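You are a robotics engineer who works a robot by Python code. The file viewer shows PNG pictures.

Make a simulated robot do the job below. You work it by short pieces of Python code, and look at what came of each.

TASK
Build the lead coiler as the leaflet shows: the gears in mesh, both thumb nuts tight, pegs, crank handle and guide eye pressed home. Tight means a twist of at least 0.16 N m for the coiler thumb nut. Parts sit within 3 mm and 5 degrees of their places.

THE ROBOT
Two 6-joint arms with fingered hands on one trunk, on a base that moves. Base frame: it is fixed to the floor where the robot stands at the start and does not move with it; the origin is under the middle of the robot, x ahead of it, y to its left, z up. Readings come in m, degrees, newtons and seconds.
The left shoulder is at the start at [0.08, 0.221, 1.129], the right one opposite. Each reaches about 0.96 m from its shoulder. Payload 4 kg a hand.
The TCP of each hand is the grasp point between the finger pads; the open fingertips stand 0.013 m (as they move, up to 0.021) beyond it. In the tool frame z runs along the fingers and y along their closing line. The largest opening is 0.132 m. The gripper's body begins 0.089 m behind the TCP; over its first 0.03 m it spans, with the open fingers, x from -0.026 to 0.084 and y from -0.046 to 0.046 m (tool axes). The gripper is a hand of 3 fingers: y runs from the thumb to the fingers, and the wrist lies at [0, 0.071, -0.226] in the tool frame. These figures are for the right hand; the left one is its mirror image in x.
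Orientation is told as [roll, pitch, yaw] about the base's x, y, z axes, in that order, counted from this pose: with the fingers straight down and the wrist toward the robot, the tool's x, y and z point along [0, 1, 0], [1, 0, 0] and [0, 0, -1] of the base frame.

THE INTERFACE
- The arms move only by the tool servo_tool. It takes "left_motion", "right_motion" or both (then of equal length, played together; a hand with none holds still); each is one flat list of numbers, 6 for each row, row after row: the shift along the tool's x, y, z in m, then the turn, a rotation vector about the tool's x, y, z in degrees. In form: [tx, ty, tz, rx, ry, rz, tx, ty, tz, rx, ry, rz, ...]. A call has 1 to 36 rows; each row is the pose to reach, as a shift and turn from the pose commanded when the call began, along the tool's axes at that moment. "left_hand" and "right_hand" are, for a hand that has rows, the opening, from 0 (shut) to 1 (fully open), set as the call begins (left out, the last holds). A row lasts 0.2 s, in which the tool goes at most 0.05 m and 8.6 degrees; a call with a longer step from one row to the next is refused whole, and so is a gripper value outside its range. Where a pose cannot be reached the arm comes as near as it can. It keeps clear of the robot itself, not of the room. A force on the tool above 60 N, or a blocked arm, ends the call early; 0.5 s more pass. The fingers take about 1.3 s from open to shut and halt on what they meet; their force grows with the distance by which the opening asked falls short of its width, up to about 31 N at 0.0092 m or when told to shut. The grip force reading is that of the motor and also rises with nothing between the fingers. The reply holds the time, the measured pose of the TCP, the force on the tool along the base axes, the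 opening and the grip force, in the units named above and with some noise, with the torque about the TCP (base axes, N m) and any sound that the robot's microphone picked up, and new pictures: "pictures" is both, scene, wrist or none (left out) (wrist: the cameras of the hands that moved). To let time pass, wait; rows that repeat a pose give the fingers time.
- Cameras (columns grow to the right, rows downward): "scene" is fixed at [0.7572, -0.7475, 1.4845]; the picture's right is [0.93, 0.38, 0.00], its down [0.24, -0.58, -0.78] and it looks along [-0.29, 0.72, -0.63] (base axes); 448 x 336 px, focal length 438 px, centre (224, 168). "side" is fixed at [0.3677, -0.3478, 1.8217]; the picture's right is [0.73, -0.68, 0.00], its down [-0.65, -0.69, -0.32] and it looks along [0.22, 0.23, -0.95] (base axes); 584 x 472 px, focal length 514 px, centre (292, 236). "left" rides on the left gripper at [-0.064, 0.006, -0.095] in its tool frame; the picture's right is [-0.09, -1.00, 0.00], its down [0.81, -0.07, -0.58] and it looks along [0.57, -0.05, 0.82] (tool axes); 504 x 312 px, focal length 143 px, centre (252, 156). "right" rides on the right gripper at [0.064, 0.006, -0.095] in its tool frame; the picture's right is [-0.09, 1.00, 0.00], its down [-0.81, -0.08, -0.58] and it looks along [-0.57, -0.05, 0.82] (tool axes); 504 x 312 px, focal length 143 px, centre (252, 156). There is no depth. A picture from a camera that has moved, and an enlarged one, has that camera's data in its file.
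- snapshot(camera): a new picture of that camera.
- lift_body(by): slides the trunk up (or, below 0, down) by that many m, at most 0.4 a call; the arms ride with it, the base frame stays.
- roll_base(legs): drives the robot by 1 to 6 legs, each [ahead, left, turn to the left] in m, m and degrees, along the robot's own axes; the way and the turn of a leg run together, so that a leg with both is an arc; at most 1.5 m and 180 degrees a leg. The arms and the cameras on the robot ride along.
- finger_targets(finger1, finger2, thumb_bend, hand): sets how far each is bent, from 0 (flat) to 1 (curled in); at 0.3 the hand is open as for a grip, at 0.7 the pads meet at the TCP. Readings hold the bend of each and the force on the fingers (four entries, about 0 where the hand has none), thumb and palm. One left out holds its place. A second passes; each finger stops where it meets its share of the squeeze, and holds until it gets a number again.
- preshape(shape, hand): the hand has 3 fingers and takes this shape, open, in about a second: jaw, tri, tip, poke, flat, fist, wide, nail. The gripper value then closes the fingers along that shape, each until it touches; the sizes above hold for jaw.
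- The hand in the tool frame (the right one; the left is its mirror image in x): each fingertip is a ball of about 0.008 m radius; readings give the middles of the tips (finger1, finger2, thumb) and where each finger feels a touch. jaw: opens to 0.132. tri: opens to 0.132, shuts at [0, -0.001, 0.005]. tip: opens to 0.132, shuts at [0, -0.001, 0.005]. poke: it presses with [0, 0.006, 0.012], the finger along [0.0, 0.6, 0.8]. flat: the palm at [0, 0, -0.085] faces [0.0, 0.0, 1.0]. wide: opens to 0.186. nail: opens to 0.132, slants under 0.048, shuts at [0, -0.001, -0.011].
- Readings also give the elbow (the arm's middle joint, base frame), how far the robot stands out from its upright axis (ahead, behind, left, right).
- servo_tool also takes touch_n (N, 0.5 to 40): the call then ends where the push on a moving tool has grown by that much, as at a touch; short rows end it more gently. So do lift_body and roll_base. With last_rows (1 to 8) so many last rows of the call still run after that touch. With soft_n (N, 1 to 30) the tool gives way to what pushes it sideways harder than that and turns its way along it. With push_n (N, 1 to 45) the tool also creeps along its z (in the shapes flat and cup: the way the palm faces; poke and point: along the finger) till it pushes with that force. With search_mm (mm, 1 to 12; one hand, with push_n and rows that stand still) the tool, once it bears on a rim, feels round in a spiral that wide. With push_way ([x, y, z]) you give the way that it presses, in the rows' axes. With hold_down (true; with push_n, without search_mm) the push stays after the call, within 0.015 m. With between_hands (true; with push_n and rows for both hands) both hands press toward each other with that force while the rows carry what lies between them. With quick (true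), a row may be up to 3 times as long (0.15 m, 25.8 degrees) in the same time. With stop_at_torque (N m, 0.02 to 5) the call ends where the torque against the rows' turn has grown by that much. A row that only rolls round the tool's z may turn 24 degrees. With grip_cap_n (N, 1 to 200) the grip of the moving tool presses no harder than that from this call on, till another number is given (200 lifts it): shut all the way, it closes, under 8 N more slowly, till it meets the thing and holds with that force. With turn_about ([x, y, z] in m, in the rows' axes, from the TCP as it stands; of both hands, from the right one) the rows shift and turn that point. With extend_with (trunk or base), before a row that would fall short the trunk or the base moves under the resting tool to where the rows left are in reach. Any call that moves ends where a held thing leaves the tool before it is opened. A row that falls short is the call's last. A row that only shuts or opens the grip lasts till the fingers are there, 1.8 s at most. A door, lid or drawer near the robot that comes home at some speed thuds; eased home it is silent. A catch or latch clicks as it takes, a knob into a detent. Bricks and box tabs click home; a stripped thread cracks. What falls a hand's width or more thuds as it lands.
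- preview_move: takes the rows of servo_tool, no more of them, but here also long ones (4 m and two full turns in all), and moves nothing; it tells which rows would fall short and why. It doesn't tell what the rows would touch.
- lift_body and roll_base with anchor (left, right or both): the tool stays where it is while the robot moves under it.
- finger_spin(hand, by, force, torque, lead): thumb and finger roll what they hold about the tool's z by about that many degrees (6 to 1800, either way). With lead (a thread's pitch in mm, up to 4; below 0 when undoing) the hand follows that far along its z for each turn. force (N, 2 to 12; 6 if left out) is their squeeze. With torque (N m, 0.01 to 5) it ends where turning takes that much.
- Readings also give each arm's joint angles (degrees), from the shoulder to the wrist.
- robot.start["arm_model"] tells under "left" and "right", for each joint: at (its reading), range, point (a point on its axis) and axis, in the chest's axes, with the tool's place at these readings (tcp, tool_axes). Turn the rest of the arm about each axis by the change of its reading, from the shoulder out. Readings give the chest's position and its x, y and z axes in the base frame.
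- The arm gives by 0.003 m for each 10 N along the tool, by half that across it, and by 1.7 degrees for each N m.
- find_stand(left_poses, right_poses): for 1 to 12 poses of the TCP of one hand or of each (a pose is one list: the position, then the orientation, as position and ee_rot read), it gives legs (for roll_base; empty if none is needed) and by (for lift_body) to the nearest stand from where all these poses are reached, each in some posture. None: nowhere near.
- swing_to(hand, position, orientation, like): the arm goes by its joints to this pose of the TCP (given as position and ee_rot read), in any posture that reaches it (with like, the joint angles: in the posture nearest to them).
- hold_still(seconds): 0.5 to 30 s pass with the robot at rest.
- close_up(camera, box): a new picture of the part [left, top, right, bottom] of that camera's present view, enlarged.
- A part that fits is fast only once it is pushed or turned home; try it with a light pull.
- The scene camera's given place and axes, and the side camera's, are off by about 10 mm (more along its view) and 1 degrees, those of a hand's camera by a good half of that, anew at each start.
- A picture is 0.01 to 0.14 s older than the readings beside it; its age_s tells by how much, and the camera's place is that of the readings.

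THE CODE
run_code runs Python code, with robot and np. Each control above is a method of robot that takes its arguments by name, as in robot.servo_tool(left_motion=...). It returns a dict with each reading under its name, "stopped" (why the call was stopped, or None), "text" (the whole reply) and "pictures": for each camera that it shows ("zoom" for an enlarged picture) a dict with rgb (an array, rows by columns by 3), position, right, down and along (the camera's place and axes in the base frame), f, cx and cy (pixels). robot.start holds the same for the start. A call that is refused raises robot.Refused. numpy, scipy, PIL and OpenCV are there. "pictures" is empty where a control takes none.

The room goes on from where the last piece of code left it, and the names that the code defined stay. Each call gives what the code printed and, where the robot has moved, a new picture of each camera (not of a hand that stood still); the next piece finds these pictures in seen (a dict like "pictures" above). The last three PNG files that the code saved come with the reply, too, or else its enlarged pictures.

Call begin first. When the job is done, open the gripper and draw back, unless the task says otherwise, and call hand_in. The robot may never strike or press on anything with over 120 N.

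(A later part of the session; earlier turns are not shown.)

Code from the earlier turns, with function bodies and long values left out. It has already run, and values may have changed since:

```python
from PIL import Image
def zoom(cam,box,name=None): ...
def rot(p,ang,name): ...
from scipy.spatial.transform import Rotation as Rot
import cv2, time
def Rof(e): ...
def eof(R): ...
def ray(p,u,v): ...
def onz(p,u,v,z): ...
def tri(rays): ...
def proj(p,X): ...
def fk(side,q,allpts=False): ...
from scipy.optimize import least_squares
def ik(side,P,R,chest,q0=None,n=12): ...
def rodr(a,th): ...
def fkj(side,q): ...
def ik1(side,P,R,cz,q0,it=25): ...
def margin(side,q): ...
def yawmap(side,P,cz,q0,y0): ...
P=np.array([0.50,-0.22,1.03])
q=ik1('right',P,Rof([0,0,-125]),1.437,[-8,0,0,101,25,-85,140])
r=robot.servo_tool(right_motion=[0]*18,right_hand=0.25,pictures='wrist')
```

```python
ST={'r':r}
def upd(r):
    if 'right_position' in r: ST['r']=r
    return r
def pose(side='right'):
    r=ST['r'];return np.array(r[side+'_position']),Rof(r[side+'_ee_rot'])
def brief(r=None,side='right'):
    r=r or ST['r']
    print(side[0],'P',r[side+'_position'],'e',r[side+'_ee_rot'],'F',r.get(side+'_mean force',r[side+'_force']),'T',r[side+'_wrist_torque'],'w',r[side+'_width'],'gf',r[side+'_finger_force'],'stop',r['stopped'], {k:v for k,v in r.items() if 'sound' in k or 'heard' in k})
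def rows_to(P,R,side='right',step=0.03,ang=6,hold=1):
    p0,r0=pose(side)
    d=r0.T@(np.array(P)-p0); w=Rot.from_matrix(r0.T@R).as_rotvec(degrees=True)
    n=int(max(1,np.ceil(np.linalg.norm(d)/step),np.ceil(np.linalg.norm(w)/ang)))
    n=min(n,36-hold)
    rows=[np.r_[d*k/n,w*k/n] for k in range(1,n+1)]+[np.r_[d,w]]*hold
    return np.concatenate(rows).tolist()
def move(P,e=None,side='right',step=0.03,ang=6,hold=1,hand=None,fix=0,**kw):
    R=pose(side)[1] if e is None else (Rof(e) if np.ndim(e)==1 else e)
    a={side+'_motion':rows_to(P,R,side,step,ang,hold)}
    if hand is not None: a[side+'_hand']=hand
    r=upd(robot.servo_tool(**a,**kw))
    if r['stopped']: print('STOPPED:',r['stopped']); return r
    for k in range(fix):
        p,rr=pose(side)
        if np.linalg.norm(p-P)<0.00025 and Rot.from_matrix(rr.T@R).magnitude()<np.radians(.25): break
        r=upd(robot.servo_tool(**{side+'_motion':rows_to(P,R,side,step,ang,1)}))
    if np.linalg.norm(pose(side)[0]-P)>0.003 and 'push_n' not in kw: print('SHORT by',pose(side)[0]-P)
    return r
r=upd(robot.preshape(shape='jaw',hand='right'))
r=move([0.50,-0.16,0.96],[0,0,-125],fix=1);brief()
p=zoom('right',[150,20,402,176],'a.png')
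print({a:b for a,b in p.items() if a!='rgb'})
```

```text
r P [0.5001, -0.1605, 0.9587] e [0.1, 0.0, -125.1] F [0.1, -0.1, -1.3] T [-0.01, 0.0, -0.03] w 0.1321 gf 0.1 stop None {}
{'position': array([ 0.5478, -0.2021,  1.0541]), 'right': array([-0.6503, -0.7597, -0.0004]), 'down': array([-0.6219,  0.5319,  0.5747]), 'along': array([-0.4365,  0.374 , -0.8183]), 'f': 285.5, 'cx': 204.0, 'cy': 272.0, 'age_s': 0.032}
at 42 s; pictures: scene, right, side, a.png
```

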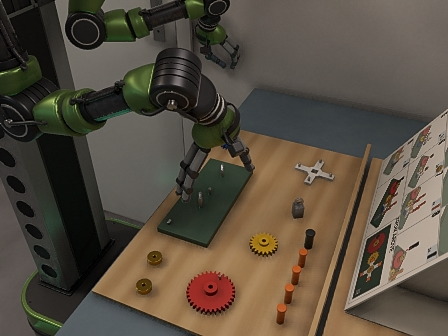

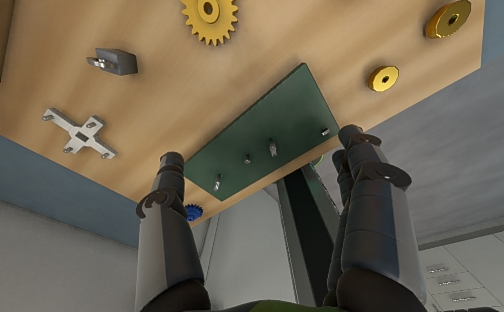

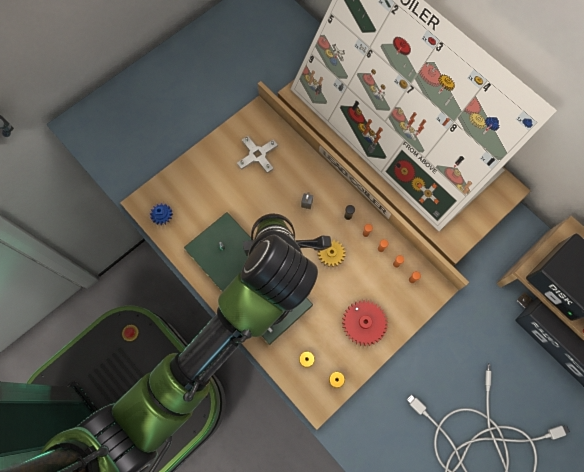

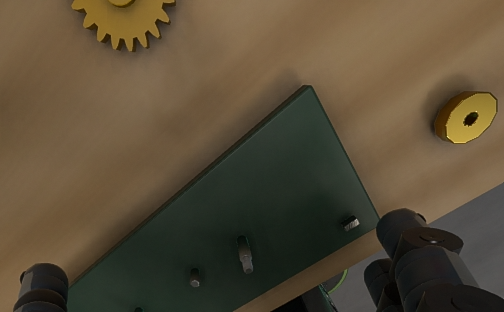

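```python
SZ={'right':(504,312),'left':(504,312),'scene':(448,336),'side':(584,472)}
def mosaic(cam='right',k=4,rows=(0,1,2),cols=None):
    W,H=SZ[cam];big=np.zeros((H*k,W*k,3),np.uint8);ps=[]
    for i in rows:
        for j in (cols or range(k)):
            p=robot.close_up(camera=cam,box=[j*W/k,i*H/k,(j+1)*W/k,(i+1)*H/k])['pictures']['zoom']
            big[i*H:(i+1)*H,j*W:(j+1)*W]=p['rgb'];ps.append(p)
    o={a:np.mean([p[a] for p in ps],0) for a in ['position','right','down','along']}
    o.update(rgb=big,f=ps[0]['f'],cx=W*k/2,cy=H*k/2,cam=cam)
    o['sd']=np.std([p['along'] for p in ps],0)
    return o
t0=time.time()
V=[mosaic()];print(time.time()-t0,V[0]['f'],V[0]['sd'])
for P,e in [([0.50,-0.26,0.96],[0,0,-125]),([0.58,-0.30,0.97],[0,0,-100]),([0.60,-0.20,0.97],[0,0,-145]),([0.62,-0.08,0.97],[0,0,-120]),([0.53,-0.03,0.96],[0,0,-95])]:
    q=ik1('right',np.array(P),Rof(e),1.437,ST['r']['right_joint angles']);print(q,margin('right',q))
    move(P,e,hold=3);brief();V.append(mosaic())
Image.fromarray(V[1]['rgb']).resize((1008,624)).save('a.png')
```

```text
5.049004316329956 571.0 [0. 0. 0.]
[ 14.3677   4.6167   0.     111.8202  37.3908 -98.0373 122.2594] 16.962747077247542
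r P [0.4996, -0.2582, 0.9606] e [0.0, 0.0, -125.1] F [-0.24, -0.5, -0.11] T [0.0, -0.04, 0.0] w 0.1321 gf 0.0 stop None {}
[  16.981    22.2788    0.       89.2198   43.0014 -110.7809   99.2238] 4.219116624639895
r P [0.5808, -0.3011, 0.9698] e [0.0, 0.3, -99.9] F [-0.01, -0.17, -0.19] T [0.0, -0.02, -0.04] w 0.1321 gf 0.1 stop None {}
[  2.4445  15.31     0.      99.4995  23.2513 -81.9488 146.154 ] 25.84603207090322
r P [0.5999, -0.1994, 0.9701] e [-0.3, -0.1, -145.1] F [0.17, -0.21, 0.04] T [0.0, -0.05, 0.01] w 0.1321 gf 0.2 stop None {}
[ -8.973   22.4189   0.      88.9918  30.1542 -84.5392 133.403 ] 30.460843046740365
r P [0.619, -0.0807, 0.9699] e [0.4, -0.3, -120.0] F [0.31, 0.19, -0.08] T [0.0, -0.02, 0.03] w 0.1321 gf 0.0 stop None {}
[-15.1922  14.4642   0.      98.9515  37.3648 -95.8642 120.1102] 19.135808428909584
r P [0.5301, -0.0304, 0.9595] e [-0.3, 0.0, -94.8] F [-0.39, 0.35, -0.19] T [-0.01, 0.0, -0.01] w 0.1321 gf 0.0 stop None {}
at 51 s; pictures: scene, right, side, a.png
```

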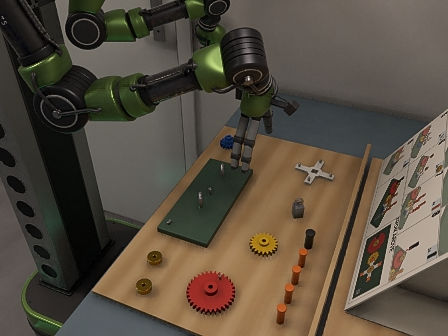

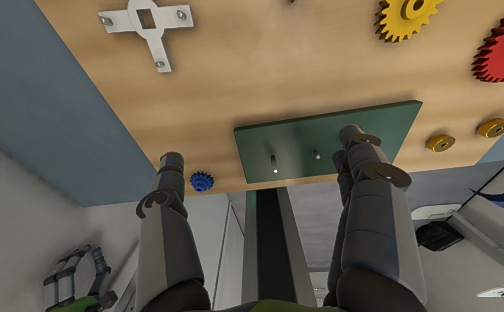

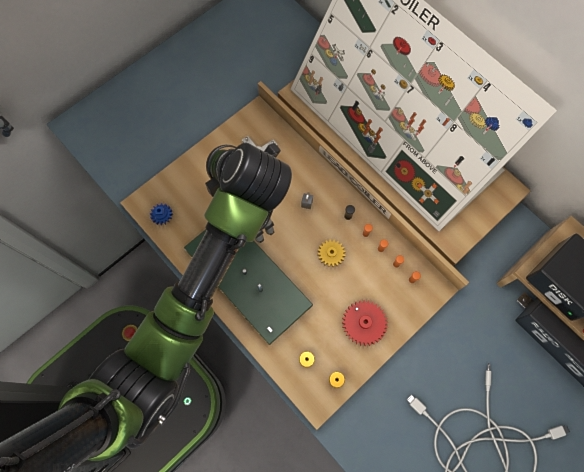

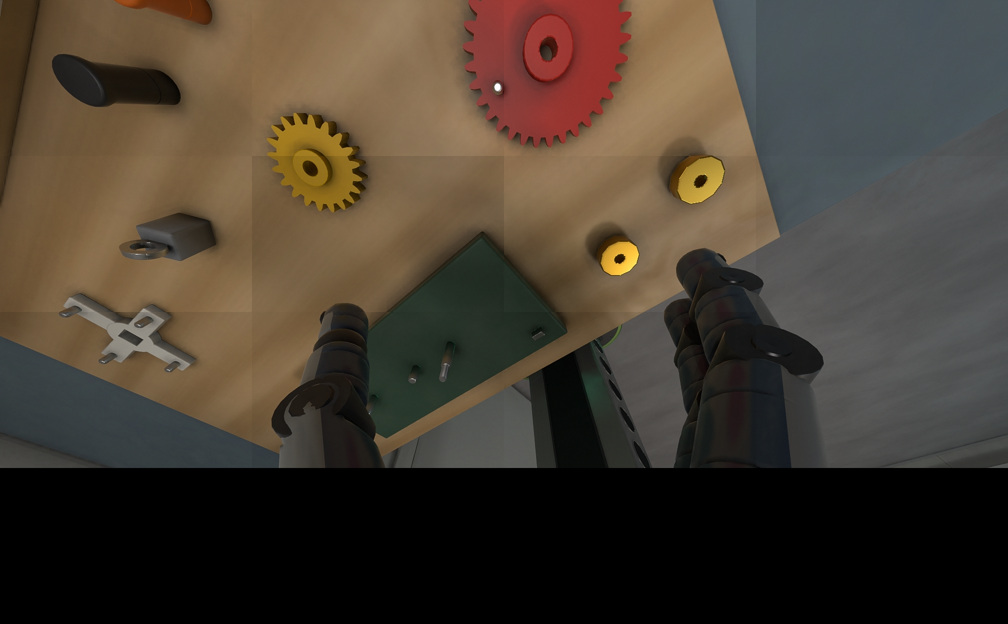

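```python
from PIL import ImageDraw
CAL={c:np.zeros(6) for c in SZ}
def cp(p,cal=None):
    c=CAL[p['cam']] if cal is None else cal
    R=np.array([p['right'],p['down'],p['along']]).T
    U,_,Vt=np.linalg.svd(R);R=U@Vt
    return np.array(p['position'])+R@c[:3],R@cv2.Rodrigues(np.array(c[3:6],float))[0]
def prj(p,X,cal=None):
    o,R=cp(p,cal);d=(np.array(X)-o)@R
    return np.stack([p['cx']+p['f']*d[...,0]/d[...,2],p['cy']+p['f']*d[...,1]/d[...,2]],-1)
def cray(p,u,v):
    o,R=cp(p);d=R@np.array([(u-p['cx'])/p['f'],(v-p['cy'])/p['f'],1]);return o,d/np.linalg.norm(d)
def cz(p,u,v,z):
    o,d=cray(p,u,v);return o+d*(z-o[2])/d[2]
def ortho(p,C,half=0.02,n=200):
    # top view: up = +x, left = +y
    g=(np.arange(n)+.5-n/2)*2*half/n
    X=np.stack([C[0]-g[:,None]+0*g[None,:],C[1]-g[None,:]+0*g[:,None],np.full((n,n),C[2])],-1)
    uv=(prj(p,X)-.5).astype(np.float32)
    return cv2.remap(p['rgb'],uv[...,0],uv[...,1],cv2.INTER_CUBIC)
def o2w(C,half,n,c,r_): return np.array([C[0]-(r_-n/2)*2*half/n,C[1]-(c-n/2)*2*half/n,C[2]])
def cross(im,col=(0,255,255)):
    im=im.copy();h,w=im.shape[:2]
    for a,b in [((w//2-10,h//2),(w//2-3,h//2)),((w//2+3,h//2),(w//2+10,h//2)),((w//2,h//2-10),(w//2,h//2-3)),((w//2,h//2+3),(w//2,h//2+10))]: cv2.line(im,a,b,col,1)
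    return im
def sheet(rows,name):
    Image.fromarray(np.vstack([np.hstack(r_) for r_ in rows])).save(name)
def gam(im,g=0.6): return (255*(im/255.)**g).astype(np.uint8)
LM={'nut1':[0.444,-0.306,0.852],'nut2':[0.458,-0.37,0.852],'yel':[0.62,-0.19,0.856],'red':[0.57,-0.332,0.86],'cross':[0.66,0.077,0.845],'blue':[0.428,0.106,0.865]}
sheet([[cross(ortho(v,np.array(C),0.03,170)) for v in V] for C in LM.values()],'a.png')
```

```text
at 51 s; pictures: a.png
```

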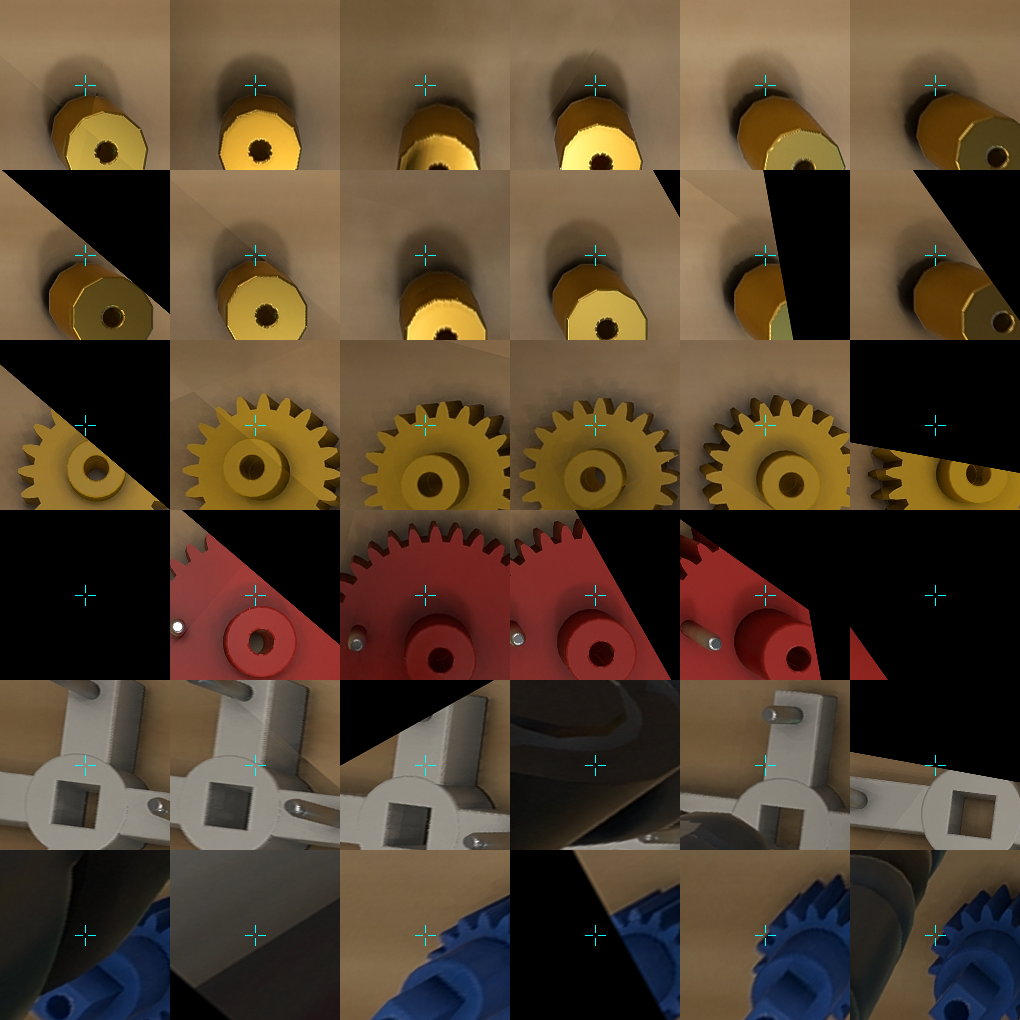

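```python
picks={'nut1':{0:(106,152),1:(90,151),3:(91,163),4:(124,169),5:(147,157)},
'nut2':{0:(113,147),1:(96.5,145),2:(106,167),3:(96.5,158),5:(152,152)},
'yel':{0:(96,127),1:(82,127),2:(90,144),3:(82.5,139),4:(111,144),5:(128,134)},
'red':{1:(91,132),2:(100.5,150),3:(91.5,144),4:(119,148)},
'cross':{0:(75,125),1:(58,127),2:(69,146),4:(101,149),5:(121,135)},'blue':{0:(59,156),5:(107,163)}}
OBS={}
for n,d in picks.items():
    for i,(c,r_) in d.items(): OBS[(n,i)]=prj(V[i],o2w(LM[n],0.03,170,c,r_))
def BA(prior=(0.006,0.012),verbose=True):
    names=sorted({k[0] for k in OBS})
    def f(x):
        res=[(prj(V[i],x[6+3*names.index(n):9+3*names.index(n)],x[:6])-uv)*571/V[i]['f'] for (n,i),uv in OBS.items()]
        return np.r_[np.concatenate(res),x[:3]/prior[0],x[3:6]/prior[1]]
    x0=np.r_[CAL['right'],np.concatenate([LM[n] for n in names])]
    s=least_squares(f,x0,x_scale=0.001,loss='soft_l1')
    CAL['right']=s.x[:6]
    for j,n in enumerate(names): LM[n]=s.x[6+3*j:9+3*j]
    res=s.fun[:-6].reshape(-1,2);cov=np.linalg.inv(s.jac.T@s.jac)
    print('cal',s.x[:3]*1000,np.degrees(s.x[3:6]),'sd',np.sqrt(np.diag(cov))[:3]*1000,'rms',np.sqrt((res**2).mean()))
    if verbose:
        for j,n in enumerate(names): print(n,LM[n],np.sqrt(np.diag(cov))[6+3*j:9+3*j]*1000,[np.round(np.linalg.norm(r_),1) for k,r_ in zip(OBS,res) if k[0]==n])
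BA()
sheet([[cross(ortho(v,np.array(C),0.016,170)) for v in V] for C in LM.values()],'a.png')
```

```text
cal [-3.8281  0.5122 -9.8819] [0.3151 0.1248 0.3246] sd [0.5334 4.983  7.1754] rms 1.2045315299368975
blue [0.421  0.0909 0.8848] [0.8991 0.9941 8.7739] [np.float64(0.1), np.float64(0.1)]
cross [0.6468 0.06   0.8641] [0.6232 0.7268 8.8316] [np.float64(3.2), np.float64(0.5), np.float64(0.7), np.float64(0.9), np.float64(0.4)]
nut1 [ 0.4348 -0.3085  0.8733] [0.482  0.508  8.6491] [np.float64(2.3), np.float64(2.0), np.float64(1.1), np.float64(1.5), np.float64(0.3)]
nut2 [ 0.449  -0.3711  0.8733] [0.4868 0.6106 8.65  ] [np.float64(1.2), np.float64(3.4), np.float64(2.3), np.float64(1.1), np.float64(0.5)]
red [ 0.5595 -0.3342  0.8795] [0.508  0.5817 8.6093] [np.float64(1.0), np.float64(2.7), np.float64(2.6), np.float64(0.8)]
yel [ 0.6088 -0.1966  0.8737] [0.5067 0.4707 8.6986] [np.float64(2.0), np.float64(2.4), np.float64(1.2), np.float64(1.7), np.float64(0.8), np.float64(1.9)]
at 51 s; pictures: a.png
```

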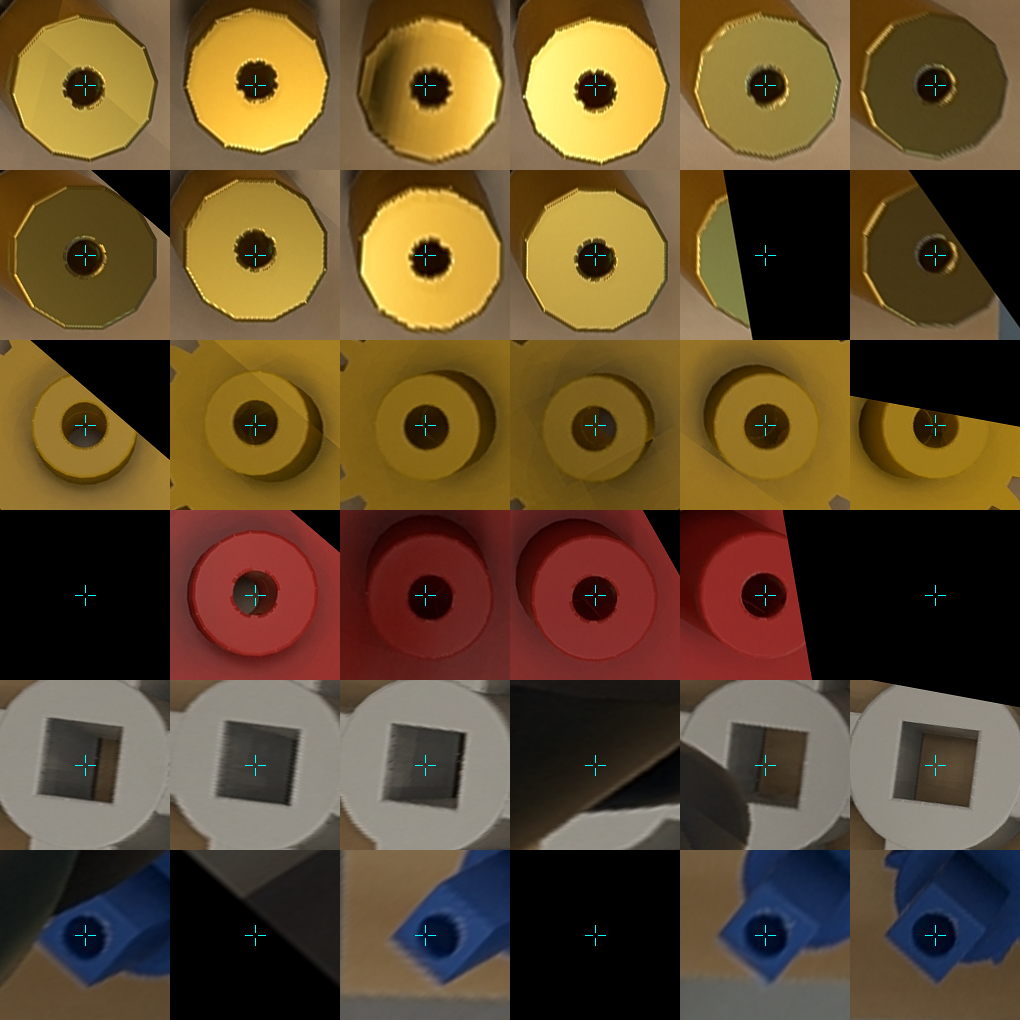

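```python
def addpicks(picks,half,n):
    for nm,d in picks.items():
        for i,(c,r_) in d.items(): OBS[(nm,i)]=prj(V[i],o2w(LM[nm],half,n,c,r_))
addpicks({'nut1':{0:(84,88),1:(87,81),2:(91,90),3:(86,90),4:(88,87),5:(85,84)},'nut2':{0:(85,87),1:(85,80),2:(90,89),3:(85.5,90)},
'yel':{0:(84.5,84.5),1:(86,83.5),2:(86.5,87),3:(84,88),4:(87,87),5:(85.5,85)},'red':{1:(84,84),2:(90.5,87),3:(84.5,88),4:(84,85)},
'cross':{0:(80,80),1:(88,83),2:(84,86),4:(87,86),5:(88,85)},'blue':{0:(85,86),2:(97,85),4:(84,85),5:(84,84)}},0.016,170)
for P,e in [([0.55,-0.20,0.98],[0,-25,-120]),([0.53,-0.25,0.97],[0,15,-135]),([0.53,-0.28,0.98],[-22,0,-125]),([0.54,-0.24,0.98],[25,0,-125])]:
    q=ik1('right',np.array(P),Rof(e),1.437,ST['r']['right_joint angles']);print(q,margin('right',q),Rof(e)[:,2])
```

```text
[  -5.6369   19.9182    0.       96.0725   12.7097 -106.8271  130.3158] 8.172878416490406 [-0.2113 -0.366  -0.9063]
[ 18.2486   2.0275   0.     112.0759  47.3042 -84.2082 125.0298] 30.7918365803921 [ 0.183   0.183  -0.9659]
[  19.0956   21.5052    0.       89.2969   47.9472 -110.2963  131.7782] 4.703723211743863 [-0.3069  0.2149 -0.9272]
[  3.7522  -2.7186   0.     119.9712  23.0472 -77.1274 115.1522] 27.028806742608154 [ 0.3462 -0.2424 -0.9063]
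at 51 s; pictures: none, as the robot has not moved
```

```python
move([0.53,-0.05,1.0],[0,0,-115])
for P,e in [([0.55,-0.20,0.99],[0,-25,-120]),([0.53,-0.25,0.98],[0,15,-135]),([0.53,-0.28,0.99],[-18,0,-127]),([0.54,-0.24,0.99],[25,0,-125])]:
    move(P,e,hold=3);brief();V.append(mosaic())
sheet([[cross(ortho(v,np.array(C),0.02,170)) for v in V[6:]] for C in LM.values()],'a.png')
```

```text
r P [0.5517, -0.2018, 0.9899] e [-0.2, -24.9, -119.9] F [-0.09, 0.01, 0.0] T [0.01, 0.02, 0.01] w 0.1321 gf 0.0 stop None {}
r P [0.5293, -0.2493, 0.9798] e [0.2, 15.2, -135.0] F [-0.02, -0.09, 0.43] T [0.01, -0.02, -0.01] w 0.1321 gf 0.1 stop None {}
r P [0.5293, -0.28, 0.9913] e [-18.2, -0.1, -126.9] F [0.05, 0.04, -0.26] T [-0.04, -0.02, 0.03] w 0.1321 gf 0.0 stop None {}
r P [0.5409, -0.2391, 0.9894] e [25.0, 0.0, -125.0] F [0.24, 0.07, 0.13] T [-0.01, -0.02, -0.02] w 0.1321 gf 0.1 stop None {}
at 61 s; pictures: scene, right, side, a.png
```

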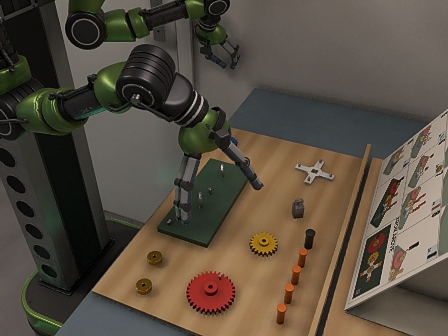

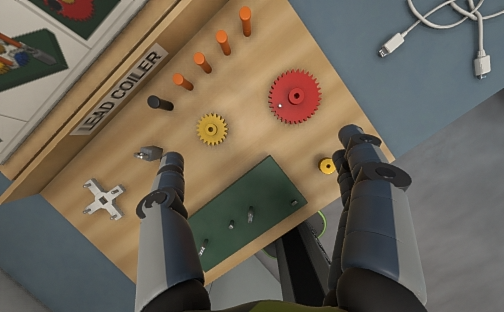

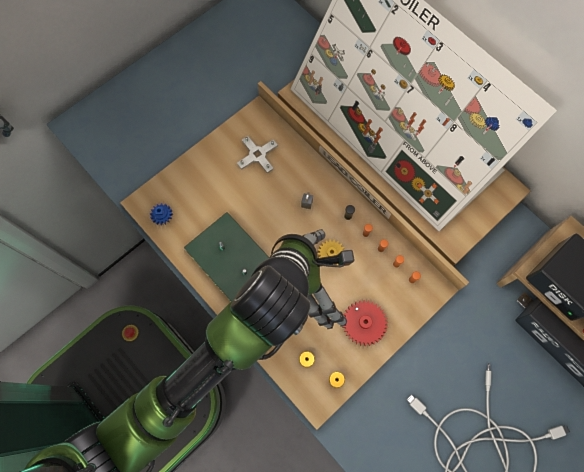

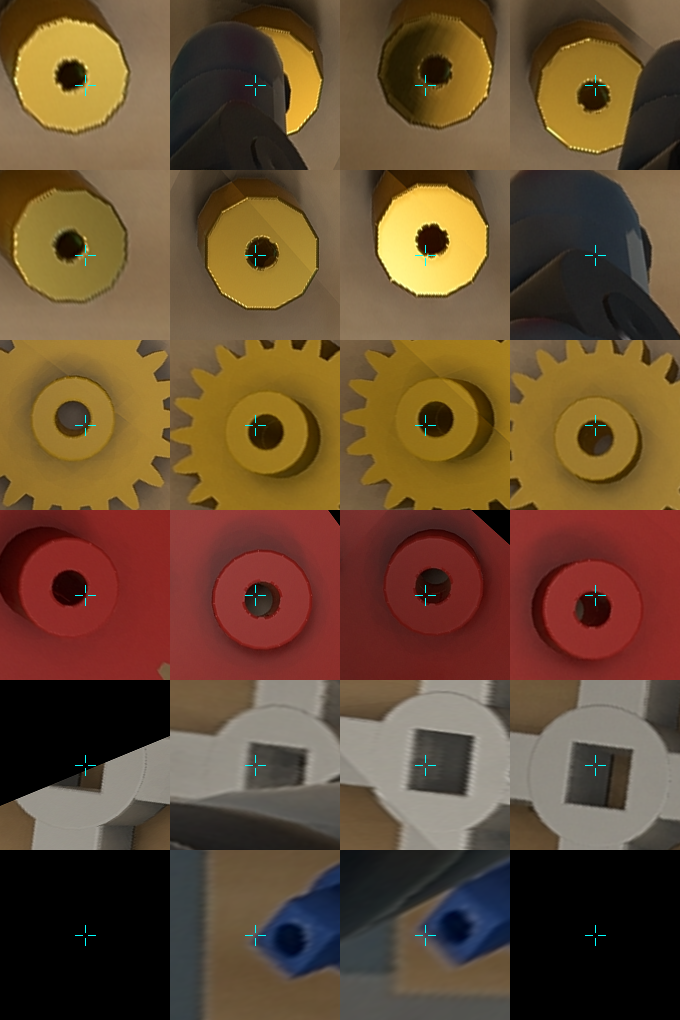

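```python
addpicks({'nut1':{6:(71,75),8:(96,71),9:(84,96)},'nut2':{6:(70,76),7:(92,83),8:(92,70)},
'yel':{6:(72.5,77.5),7:(96,92.5),8:(95.5,79),9:(86,98.5)},'red':{6:(69,78),7:(92,89.5),8:(93.5,75),9:(83.5,99)},
'cross':{8:(102,82),9:(88,96)},'blue':{7:(121,88),8:(116,78)}},0.02,170)
def BA2(sp=0.0004,sa=np.radians(0.08),verbose=True):
    names=sorted({k[0] for k in OBS});nv=len(V);o=6+3*len(names)
    def f(x):
        res=[(prj(V[i],x[6+3*names.index(n):9+3*names.index(n)],x[:6]+x[o+6*i:o+6*i+6])-uv)*571/V[i]['f']/0.6 for (n,i),uv in OBS.items()]
        return np.r_[np.concatenate(res),x[:3]/.006,x[3:6]/.012,(x[o:].reshape(-1,6)/np.array([sp]*3+[sa]*3)).ravel()]
    x0=np.r_[CAL['right'],np.concatenate([LM[n] for n in names]),np.zeros(6*nv)]
    s=least_squares(f,x0,x_scale=0.001)
    CAL['right']=s.x[:6]
    for j,n in enumerate(names): LM[n]=s.x[6+3*j:9+3*j]
    res=s.fun[:2*len(OBS)].reshape(-1,2)*.6;sd=np.sqrt(np.diag(np.linalg.inv(s.jac.T@s.jac)))
    print('cal',s.x[:3]*1000,np.degrees(s.x[3:6]),'sd',sd[:3]*1000,np.degrees(sd[3:6]),'rms',np.sqrt((res**2).mean()))
    for j,n in enumerate(names): print(n,LM[n],sd[6+3*j:9+3*j]*1000)
    D=s.x[o:].reshape(-1,6)
    if verbose: print(np.c_[D[:,:3]*1000,np.degrees(D[:,3:])].round(2))
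    return D
D=BA2()
```

```text
cal [-4.1084 -3.1233 -3.7474] [ 0.4263 -0.0346  0.1816] sd [0.6116 0.6303 0.697 ] [0.0995 0.0848 0.0911] rms 0.26200417759904426
blue [0.4193 0.0934 0.8755] [0.8029 0.8587 0.9768]
cross [0.6471 0.0601 0.8581] [0.7174 0.811  0.9591]
nut1 [ 0.435  -0.3083  0.8649] [0.6074 0.5793 0.7854]
nut2 [ 0.4496 -0.3707  0.8651] [0.6518 0.6166 0.8064]
red [ 0.5597 -0.3339  0.8709] [0.5984 0.5943 0.7375]
yel [ 0.6092 -0.1959  0.8665] [0.5805 0.5729 0.7203]
[[ 0.32 -0.57  0.41  0.01  0.08 -0.08]
 [ 0.49  0.11 -0.03 -0.02  0.    0.02]
 [-0.41 -0.6   0.44  0.08  0.01 -0.01]
 [-0.07 -0.26  0.19  0.01 -0.01 -0.08]
 [-0.03  0.04 -0.02  0.01 -0.   -0.02]
 [-0.03 -0.08 -0.42  0.04  0.04  0.03]
 [ 0.35 -0.23  0.05  0.04  0.05 -0.  ]
 [ 0.07  0.68 -0.59 -0.08 -0.05  0.1 ]
 [ 0.15  0.5  -0.32 -0.03 -0.06  0.06]
 [-0.84  0.4   0.28 -0.05 -0.07 -0.01]]
at 61 s; pictures: none, as the robot has not moved
```

```python
def multi(G,views,half=0.02,n=170,name='a.png',g=0.7):
    sheet([[cross(gam(ortho(v,np.array(C),half,n),g)) for v in views] for C in G],name)
def solve(C,views,pk,half=0.02,n=170):
    rays=[]
    for v,k in zip(views,pk):
        if k is None: continue
        X=o2w(C,half,n,k[0]%n,k[1]%n);o,_=cp(v);d=X-o;rays.append((o,d/np.linalg.norm(d)))
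    x,res=tri(rays);print(x,np.round(np.array(res)*1000,1));return x
G=[[0.465,-0.045,0.90],[0.465,-0.12,0.885],[0.465,-0.165,0.90],[0.425,-0.23,0.87]]
vs=[V[i] for i in (0,1,4,5,6,9)]
multi(G,vs,0.03)
Image.fromarray(gam(ortho(V[9],np.array([0.55,-0.15,0.853]),0.27,1000))).save('b.png')
```

```text
at 61 s; pictures: a.png, b.png
```

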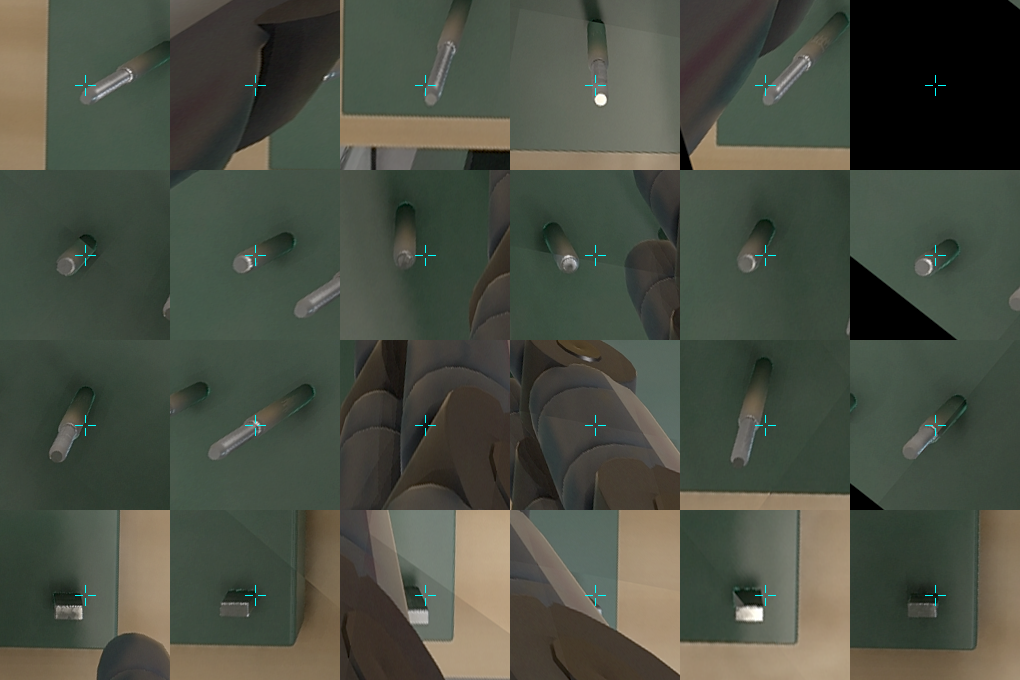

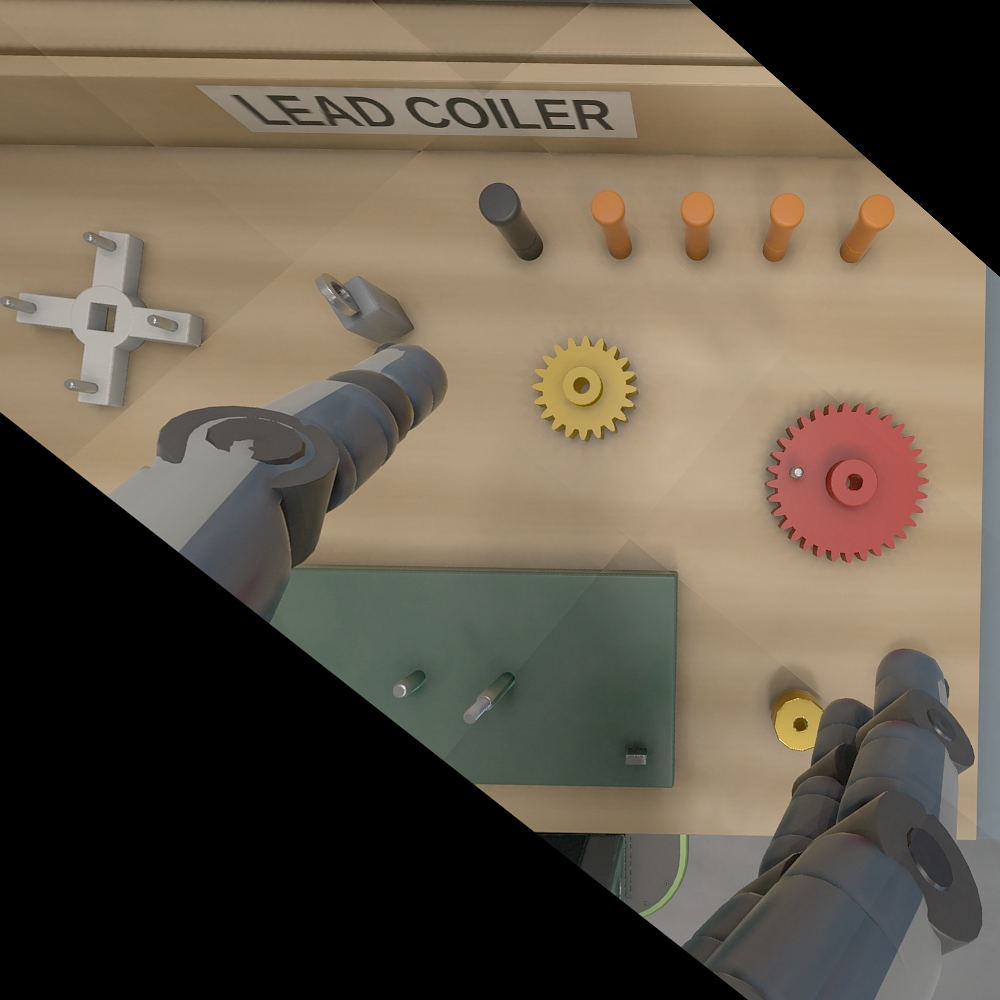

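```python
LM['axR']=solve(G[0],vs,[(87,99),None,(431,99),(600.5,99.5),(769,99),None],0.03)
LM['axY']=solve(G[1],vs,[(65,267),(241,264),(402,260),(569,265),(746,265),(923,266)],0.03)
LM['axB']=solve(G[2],vs,[(57,456),(215,454),None,None,(738,461),(909,453)],0.03)
LM['stud']=solve(G[3],vs,[(68,613),(234,609),None,None,(748,614),(922,610)],0.03)
print(np.linalg.norm((LM['axR']-LM['axY'])[:2]),np.linalg.norm((LM['axB']-LM['axY'])[:2]))
G=[[0.68,-0.165,0.893],[0.68,-0.21,0.893],[0.68,-0.25,0.893],[0.68,-0.295,0.893],[0.68,-0.335,0.893],[0.648,-0.088,0.885]]
vs=[V[i] for i in (1,2,3,4,7,9)]
multi(G,vs,0.025)
```

```text
[ 0.4608 -0.047   0.9008] [0.3 0.4 0.2 0.1]
[ 0.4595 -0.1121  0.882 ] [0.7 0.8 0.3 0.3 0.5 1.5]
[ 0.4583 -0.1574  0.9061] [0.5 0.7 0.3 1.3]
[ 0.4211 -0.2242  0.8725] [0.7 0.9 0.5 1.6]
0.06506431244280503 0.04534495512796149
at 61 s; pictures: a.png
```

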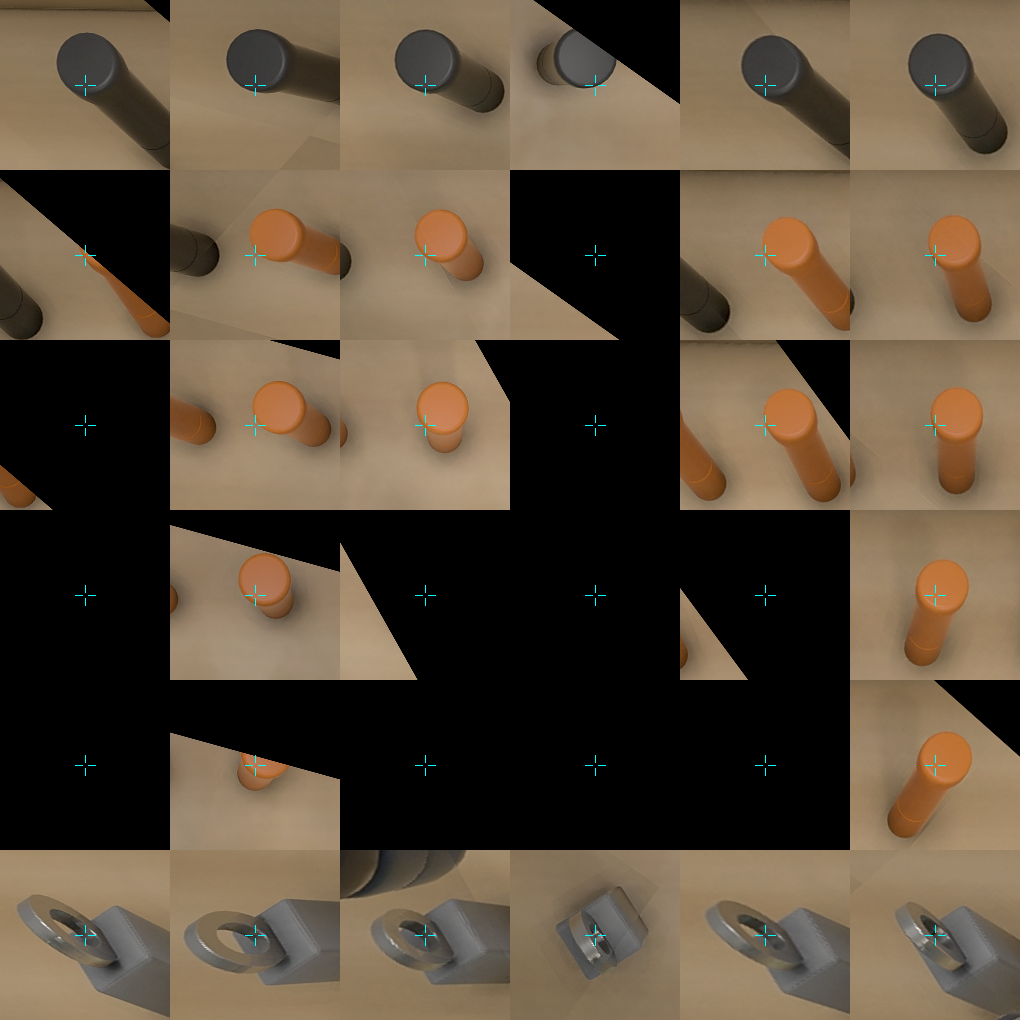

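```python
for v,d in zip(V,D):
    if 'fixed' not in v:
        o,R=cp(v,CAL['right']+d); v.update(position=o,right=R[:,0],down=R[:,1],along=R[:,2],cam='raw',fixed=True)
CAL['raw']=np.zeros(6)
```

```text
at 61 s; pictures: none, as the robot has not moved
```

```python
G=[[0.687,-0.165,0.895],[0.685,-0.215,0.895],[0.684,-0.256,0.895],[0.684,-0.297,0.895],[0.683,-0.338,0.895]]
vs=[V[i] for i in (1,2,3,4,7,9)]
multi(G,vs,0.015,name='a.png')
G2=[[0.510,-0.2437,0.866],[0.400,-0.241,0.866],[0.516,0.0,0.866],[0.5597+0.04,-0.3339,0.861],[0.6092-0.026,-0.1959,0.861],[0.5645,-0.305,0.873]]
vs2=[V[i] for i in (0,1,3,4,8,9)]
multi(G2,vs2,0.012,name='b.png')
```

```text
at 61 s; pictures: a.png, b.png
```

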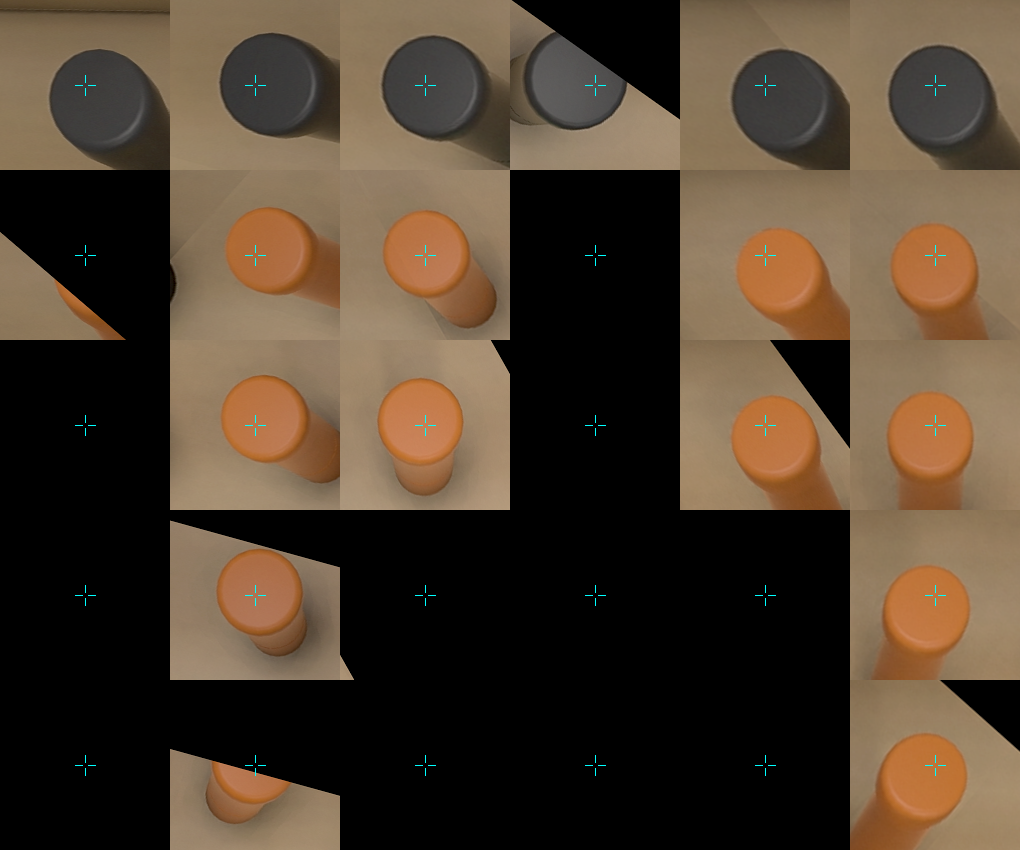

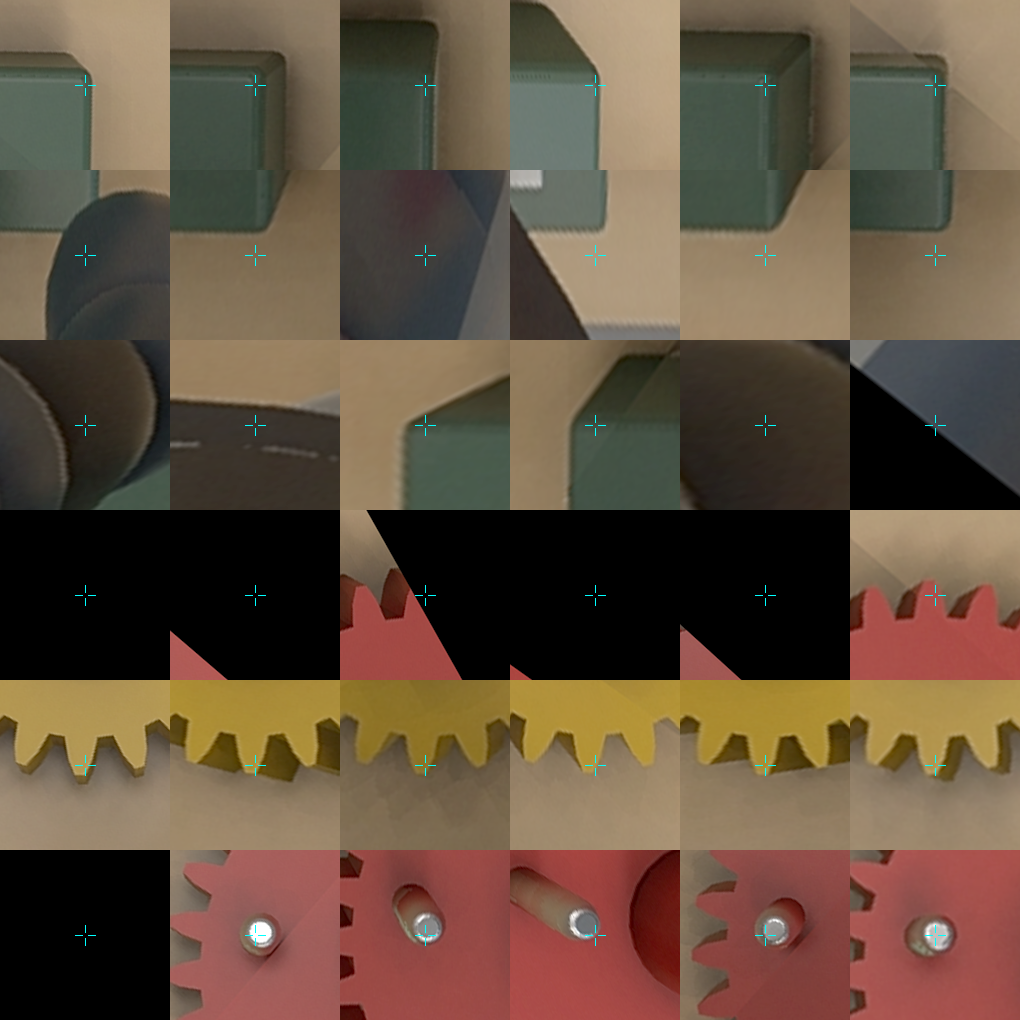

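```python
LM['handle']=solve(G[0],vs,[(97,97),(269,83),(431,85),(575,78),(779,97),(938,94)],0.015)
LM['peg1']=solve(G[1],vs,[None,(268,249),(425,252),None,(778,268),(933,266)],0.015)
LM['peg2']=solve(G[2],vs,[None,(263,417),(420,420),None,(773,436),(930,434)],0.015)
LM['peg3']=solve(G[3],vs,[None,(259,590),None,None,None,(928,606)],0.015)
LM['peg4']=solve(G[4],vs,[None,(252,759),None,None,None,(925,775)],0.015)
print('plate');solve(G2[0],vs2,[(88,71),(260,71),(428,73),(595,75),(769,73),(939,71)],0.012)
solve(G2[1],vs2,[None,(266,229),None,(604,230),(777,229),(948,229)],0.012)
solve(G2[2],vs2,[None,None,(406,423),(573,423),None,None],0.012)
print('plate bottom');solve(G2[0],vs2,[(76,53),(286,52),(437,20),(551,2),(811,33),(946,55)],0.012)
print('yellow face');solve(G2[4],vs2,[(80,775),(252,773),(422,773),(590,772),(763,774),(933,775)],0.012)
print('crank pin');LM['cpin']=solve(G2[5],vs2,[None,(260,932),(426,928),(585,925),(773,930),(937,935)],0.012)
```

```text
[ 0.6886 -0.1631  0.8898] [0.3 0.1 0.2 0.3 0.1 0.2]
[ 0.6876 -0.2132  0.8878] [0.1 0.1 0.1 0.2]
[ 0.6869 -0.255   0.8879] [0.1 0.1 0.1 0.2]
[ 0.6863 -0.297   0.8881] [0.1 0.1]
[ 0.6853 -0.3385  0.8885] [0.3 0.3]
plate
[ 0.5117 -0.2441  0.8658] [0.2 0.3 0.1 0.5 0.1 0.2]
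[ 0.4034 -0.2426  0.8657] [0.1 0.2 0.  0.3]
[0.5159 0.0034 0.8655] [0. 0.]
plate bottom
[ 0.5121 -0.2448  0.8541] [0.2 0.  0.2 0.2 0.1 0. ]
yellow face
[ 0.5819 -0.1953  0.8606] [0.2 0.2 0.  0.1 0.1 0.2]
crank pin
[ 0.5648 -0.3057  0.8709] [0.3 0.1 0.1 0.  0.2]
at 61 s; pictures: none, as the robot has not moved
```

```python
def tcp_for(C,yaw,yc,z,xc=0.0):
    R=Rof([0,0,yaw]);P=np.array(C,float)-R[:,1]*yc-R[:,0]*xc;P[2]=z;return P
def wz(C=None,k=4,cam='right',uv=None):
    # one enlarged tile about world point C
    W,H=SZ[cam]
    if uv is None:
        s=robot.snapshot(camera=cam);upd(s);p=dict(s['pictures'][cam],cam=cam);uv=prj(p,C)
    l=float(np.clip(uv[0]-W/k/2,0,W-W/k));t=float(np.clip(uv[1]-H/k/2,0,H-H/k))
    p=robot.close_up(camera=cam,box=[l,t,l+W/k,t+H/k])['pictures']['zoom']
    return dict(p,cam=cam)
def up(p,name,s=2,g=0.7,marks=(),flip=True):
    im=cv2.resize(gam(p['rgb'],g),None,fx=s,fy=s,interpolation=cv2.INTER_CUBIC)
    for X in marks:
        X=np.atleast_2d(X);uv=prj(p,X)*s-.5
        if len(X)==1: cv2.drawMarker(im,tuple(np.round(uv[0]).astype(int).tolist()),(0,255,255),cv2.MARKER_CROSS,12,1)
        else:
            for a in uv: cv2.circle(im,tuple(np.round(a).astype(int).tolist()),1,(0,255,255),-1)
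    if flip and p['cam'] in('right','left'): im=im[::-1,::-1]
    Image.fromarray(np.ascontiguousarray(im)).save(name)
def circ(C,r_,n=24): 
    a=np.arange(n)*2*np.pi/n;return np.array(C)+r_*np.c_[np.cos(a),np.sin(a),0*a]
def tips(side='right'):
    p,R=pose(side);return p+np.array(ST['r'][side+'_fingertips'])@R.T
move([0.56,-0.32,0.97],[0,0,-140])
upd(robot.preshape(shape='tip',hand='right'))
move(tcp_for(LM['red'],-140,0.0015,0.92),[0,0,-140],hand=0.28,hold=3)
move(tcp_for(LM['red'],-140,0.0015,0.888),[0,0,-140],step=0.01,hold=2,fix=1);brief()
print(tips())
p=wz(LM['red'],3);up(p,'a.png',marks=[circ(LM['red'],0.012)]+list(tips()))
p=wz(LM['red'],6,'scene');up(p,'b.png')
```

```text
r P [0.5608, -0.3329, 0.8879] e [0.3, -0.1, -140.2] F [-0.1, 1.3, 0.1] T [0.0, -0.01, -0.01] w 0.0358 gf 0.0 stop None {}
[[ 0.5477 -0.3594  0.8819]
 [ 0.5325 -0.3409  0.8815]
 [ 0.5823 -0.3149  0.8843]]
at 67 s; pictures: scene, right, side, a.png, b.png
```

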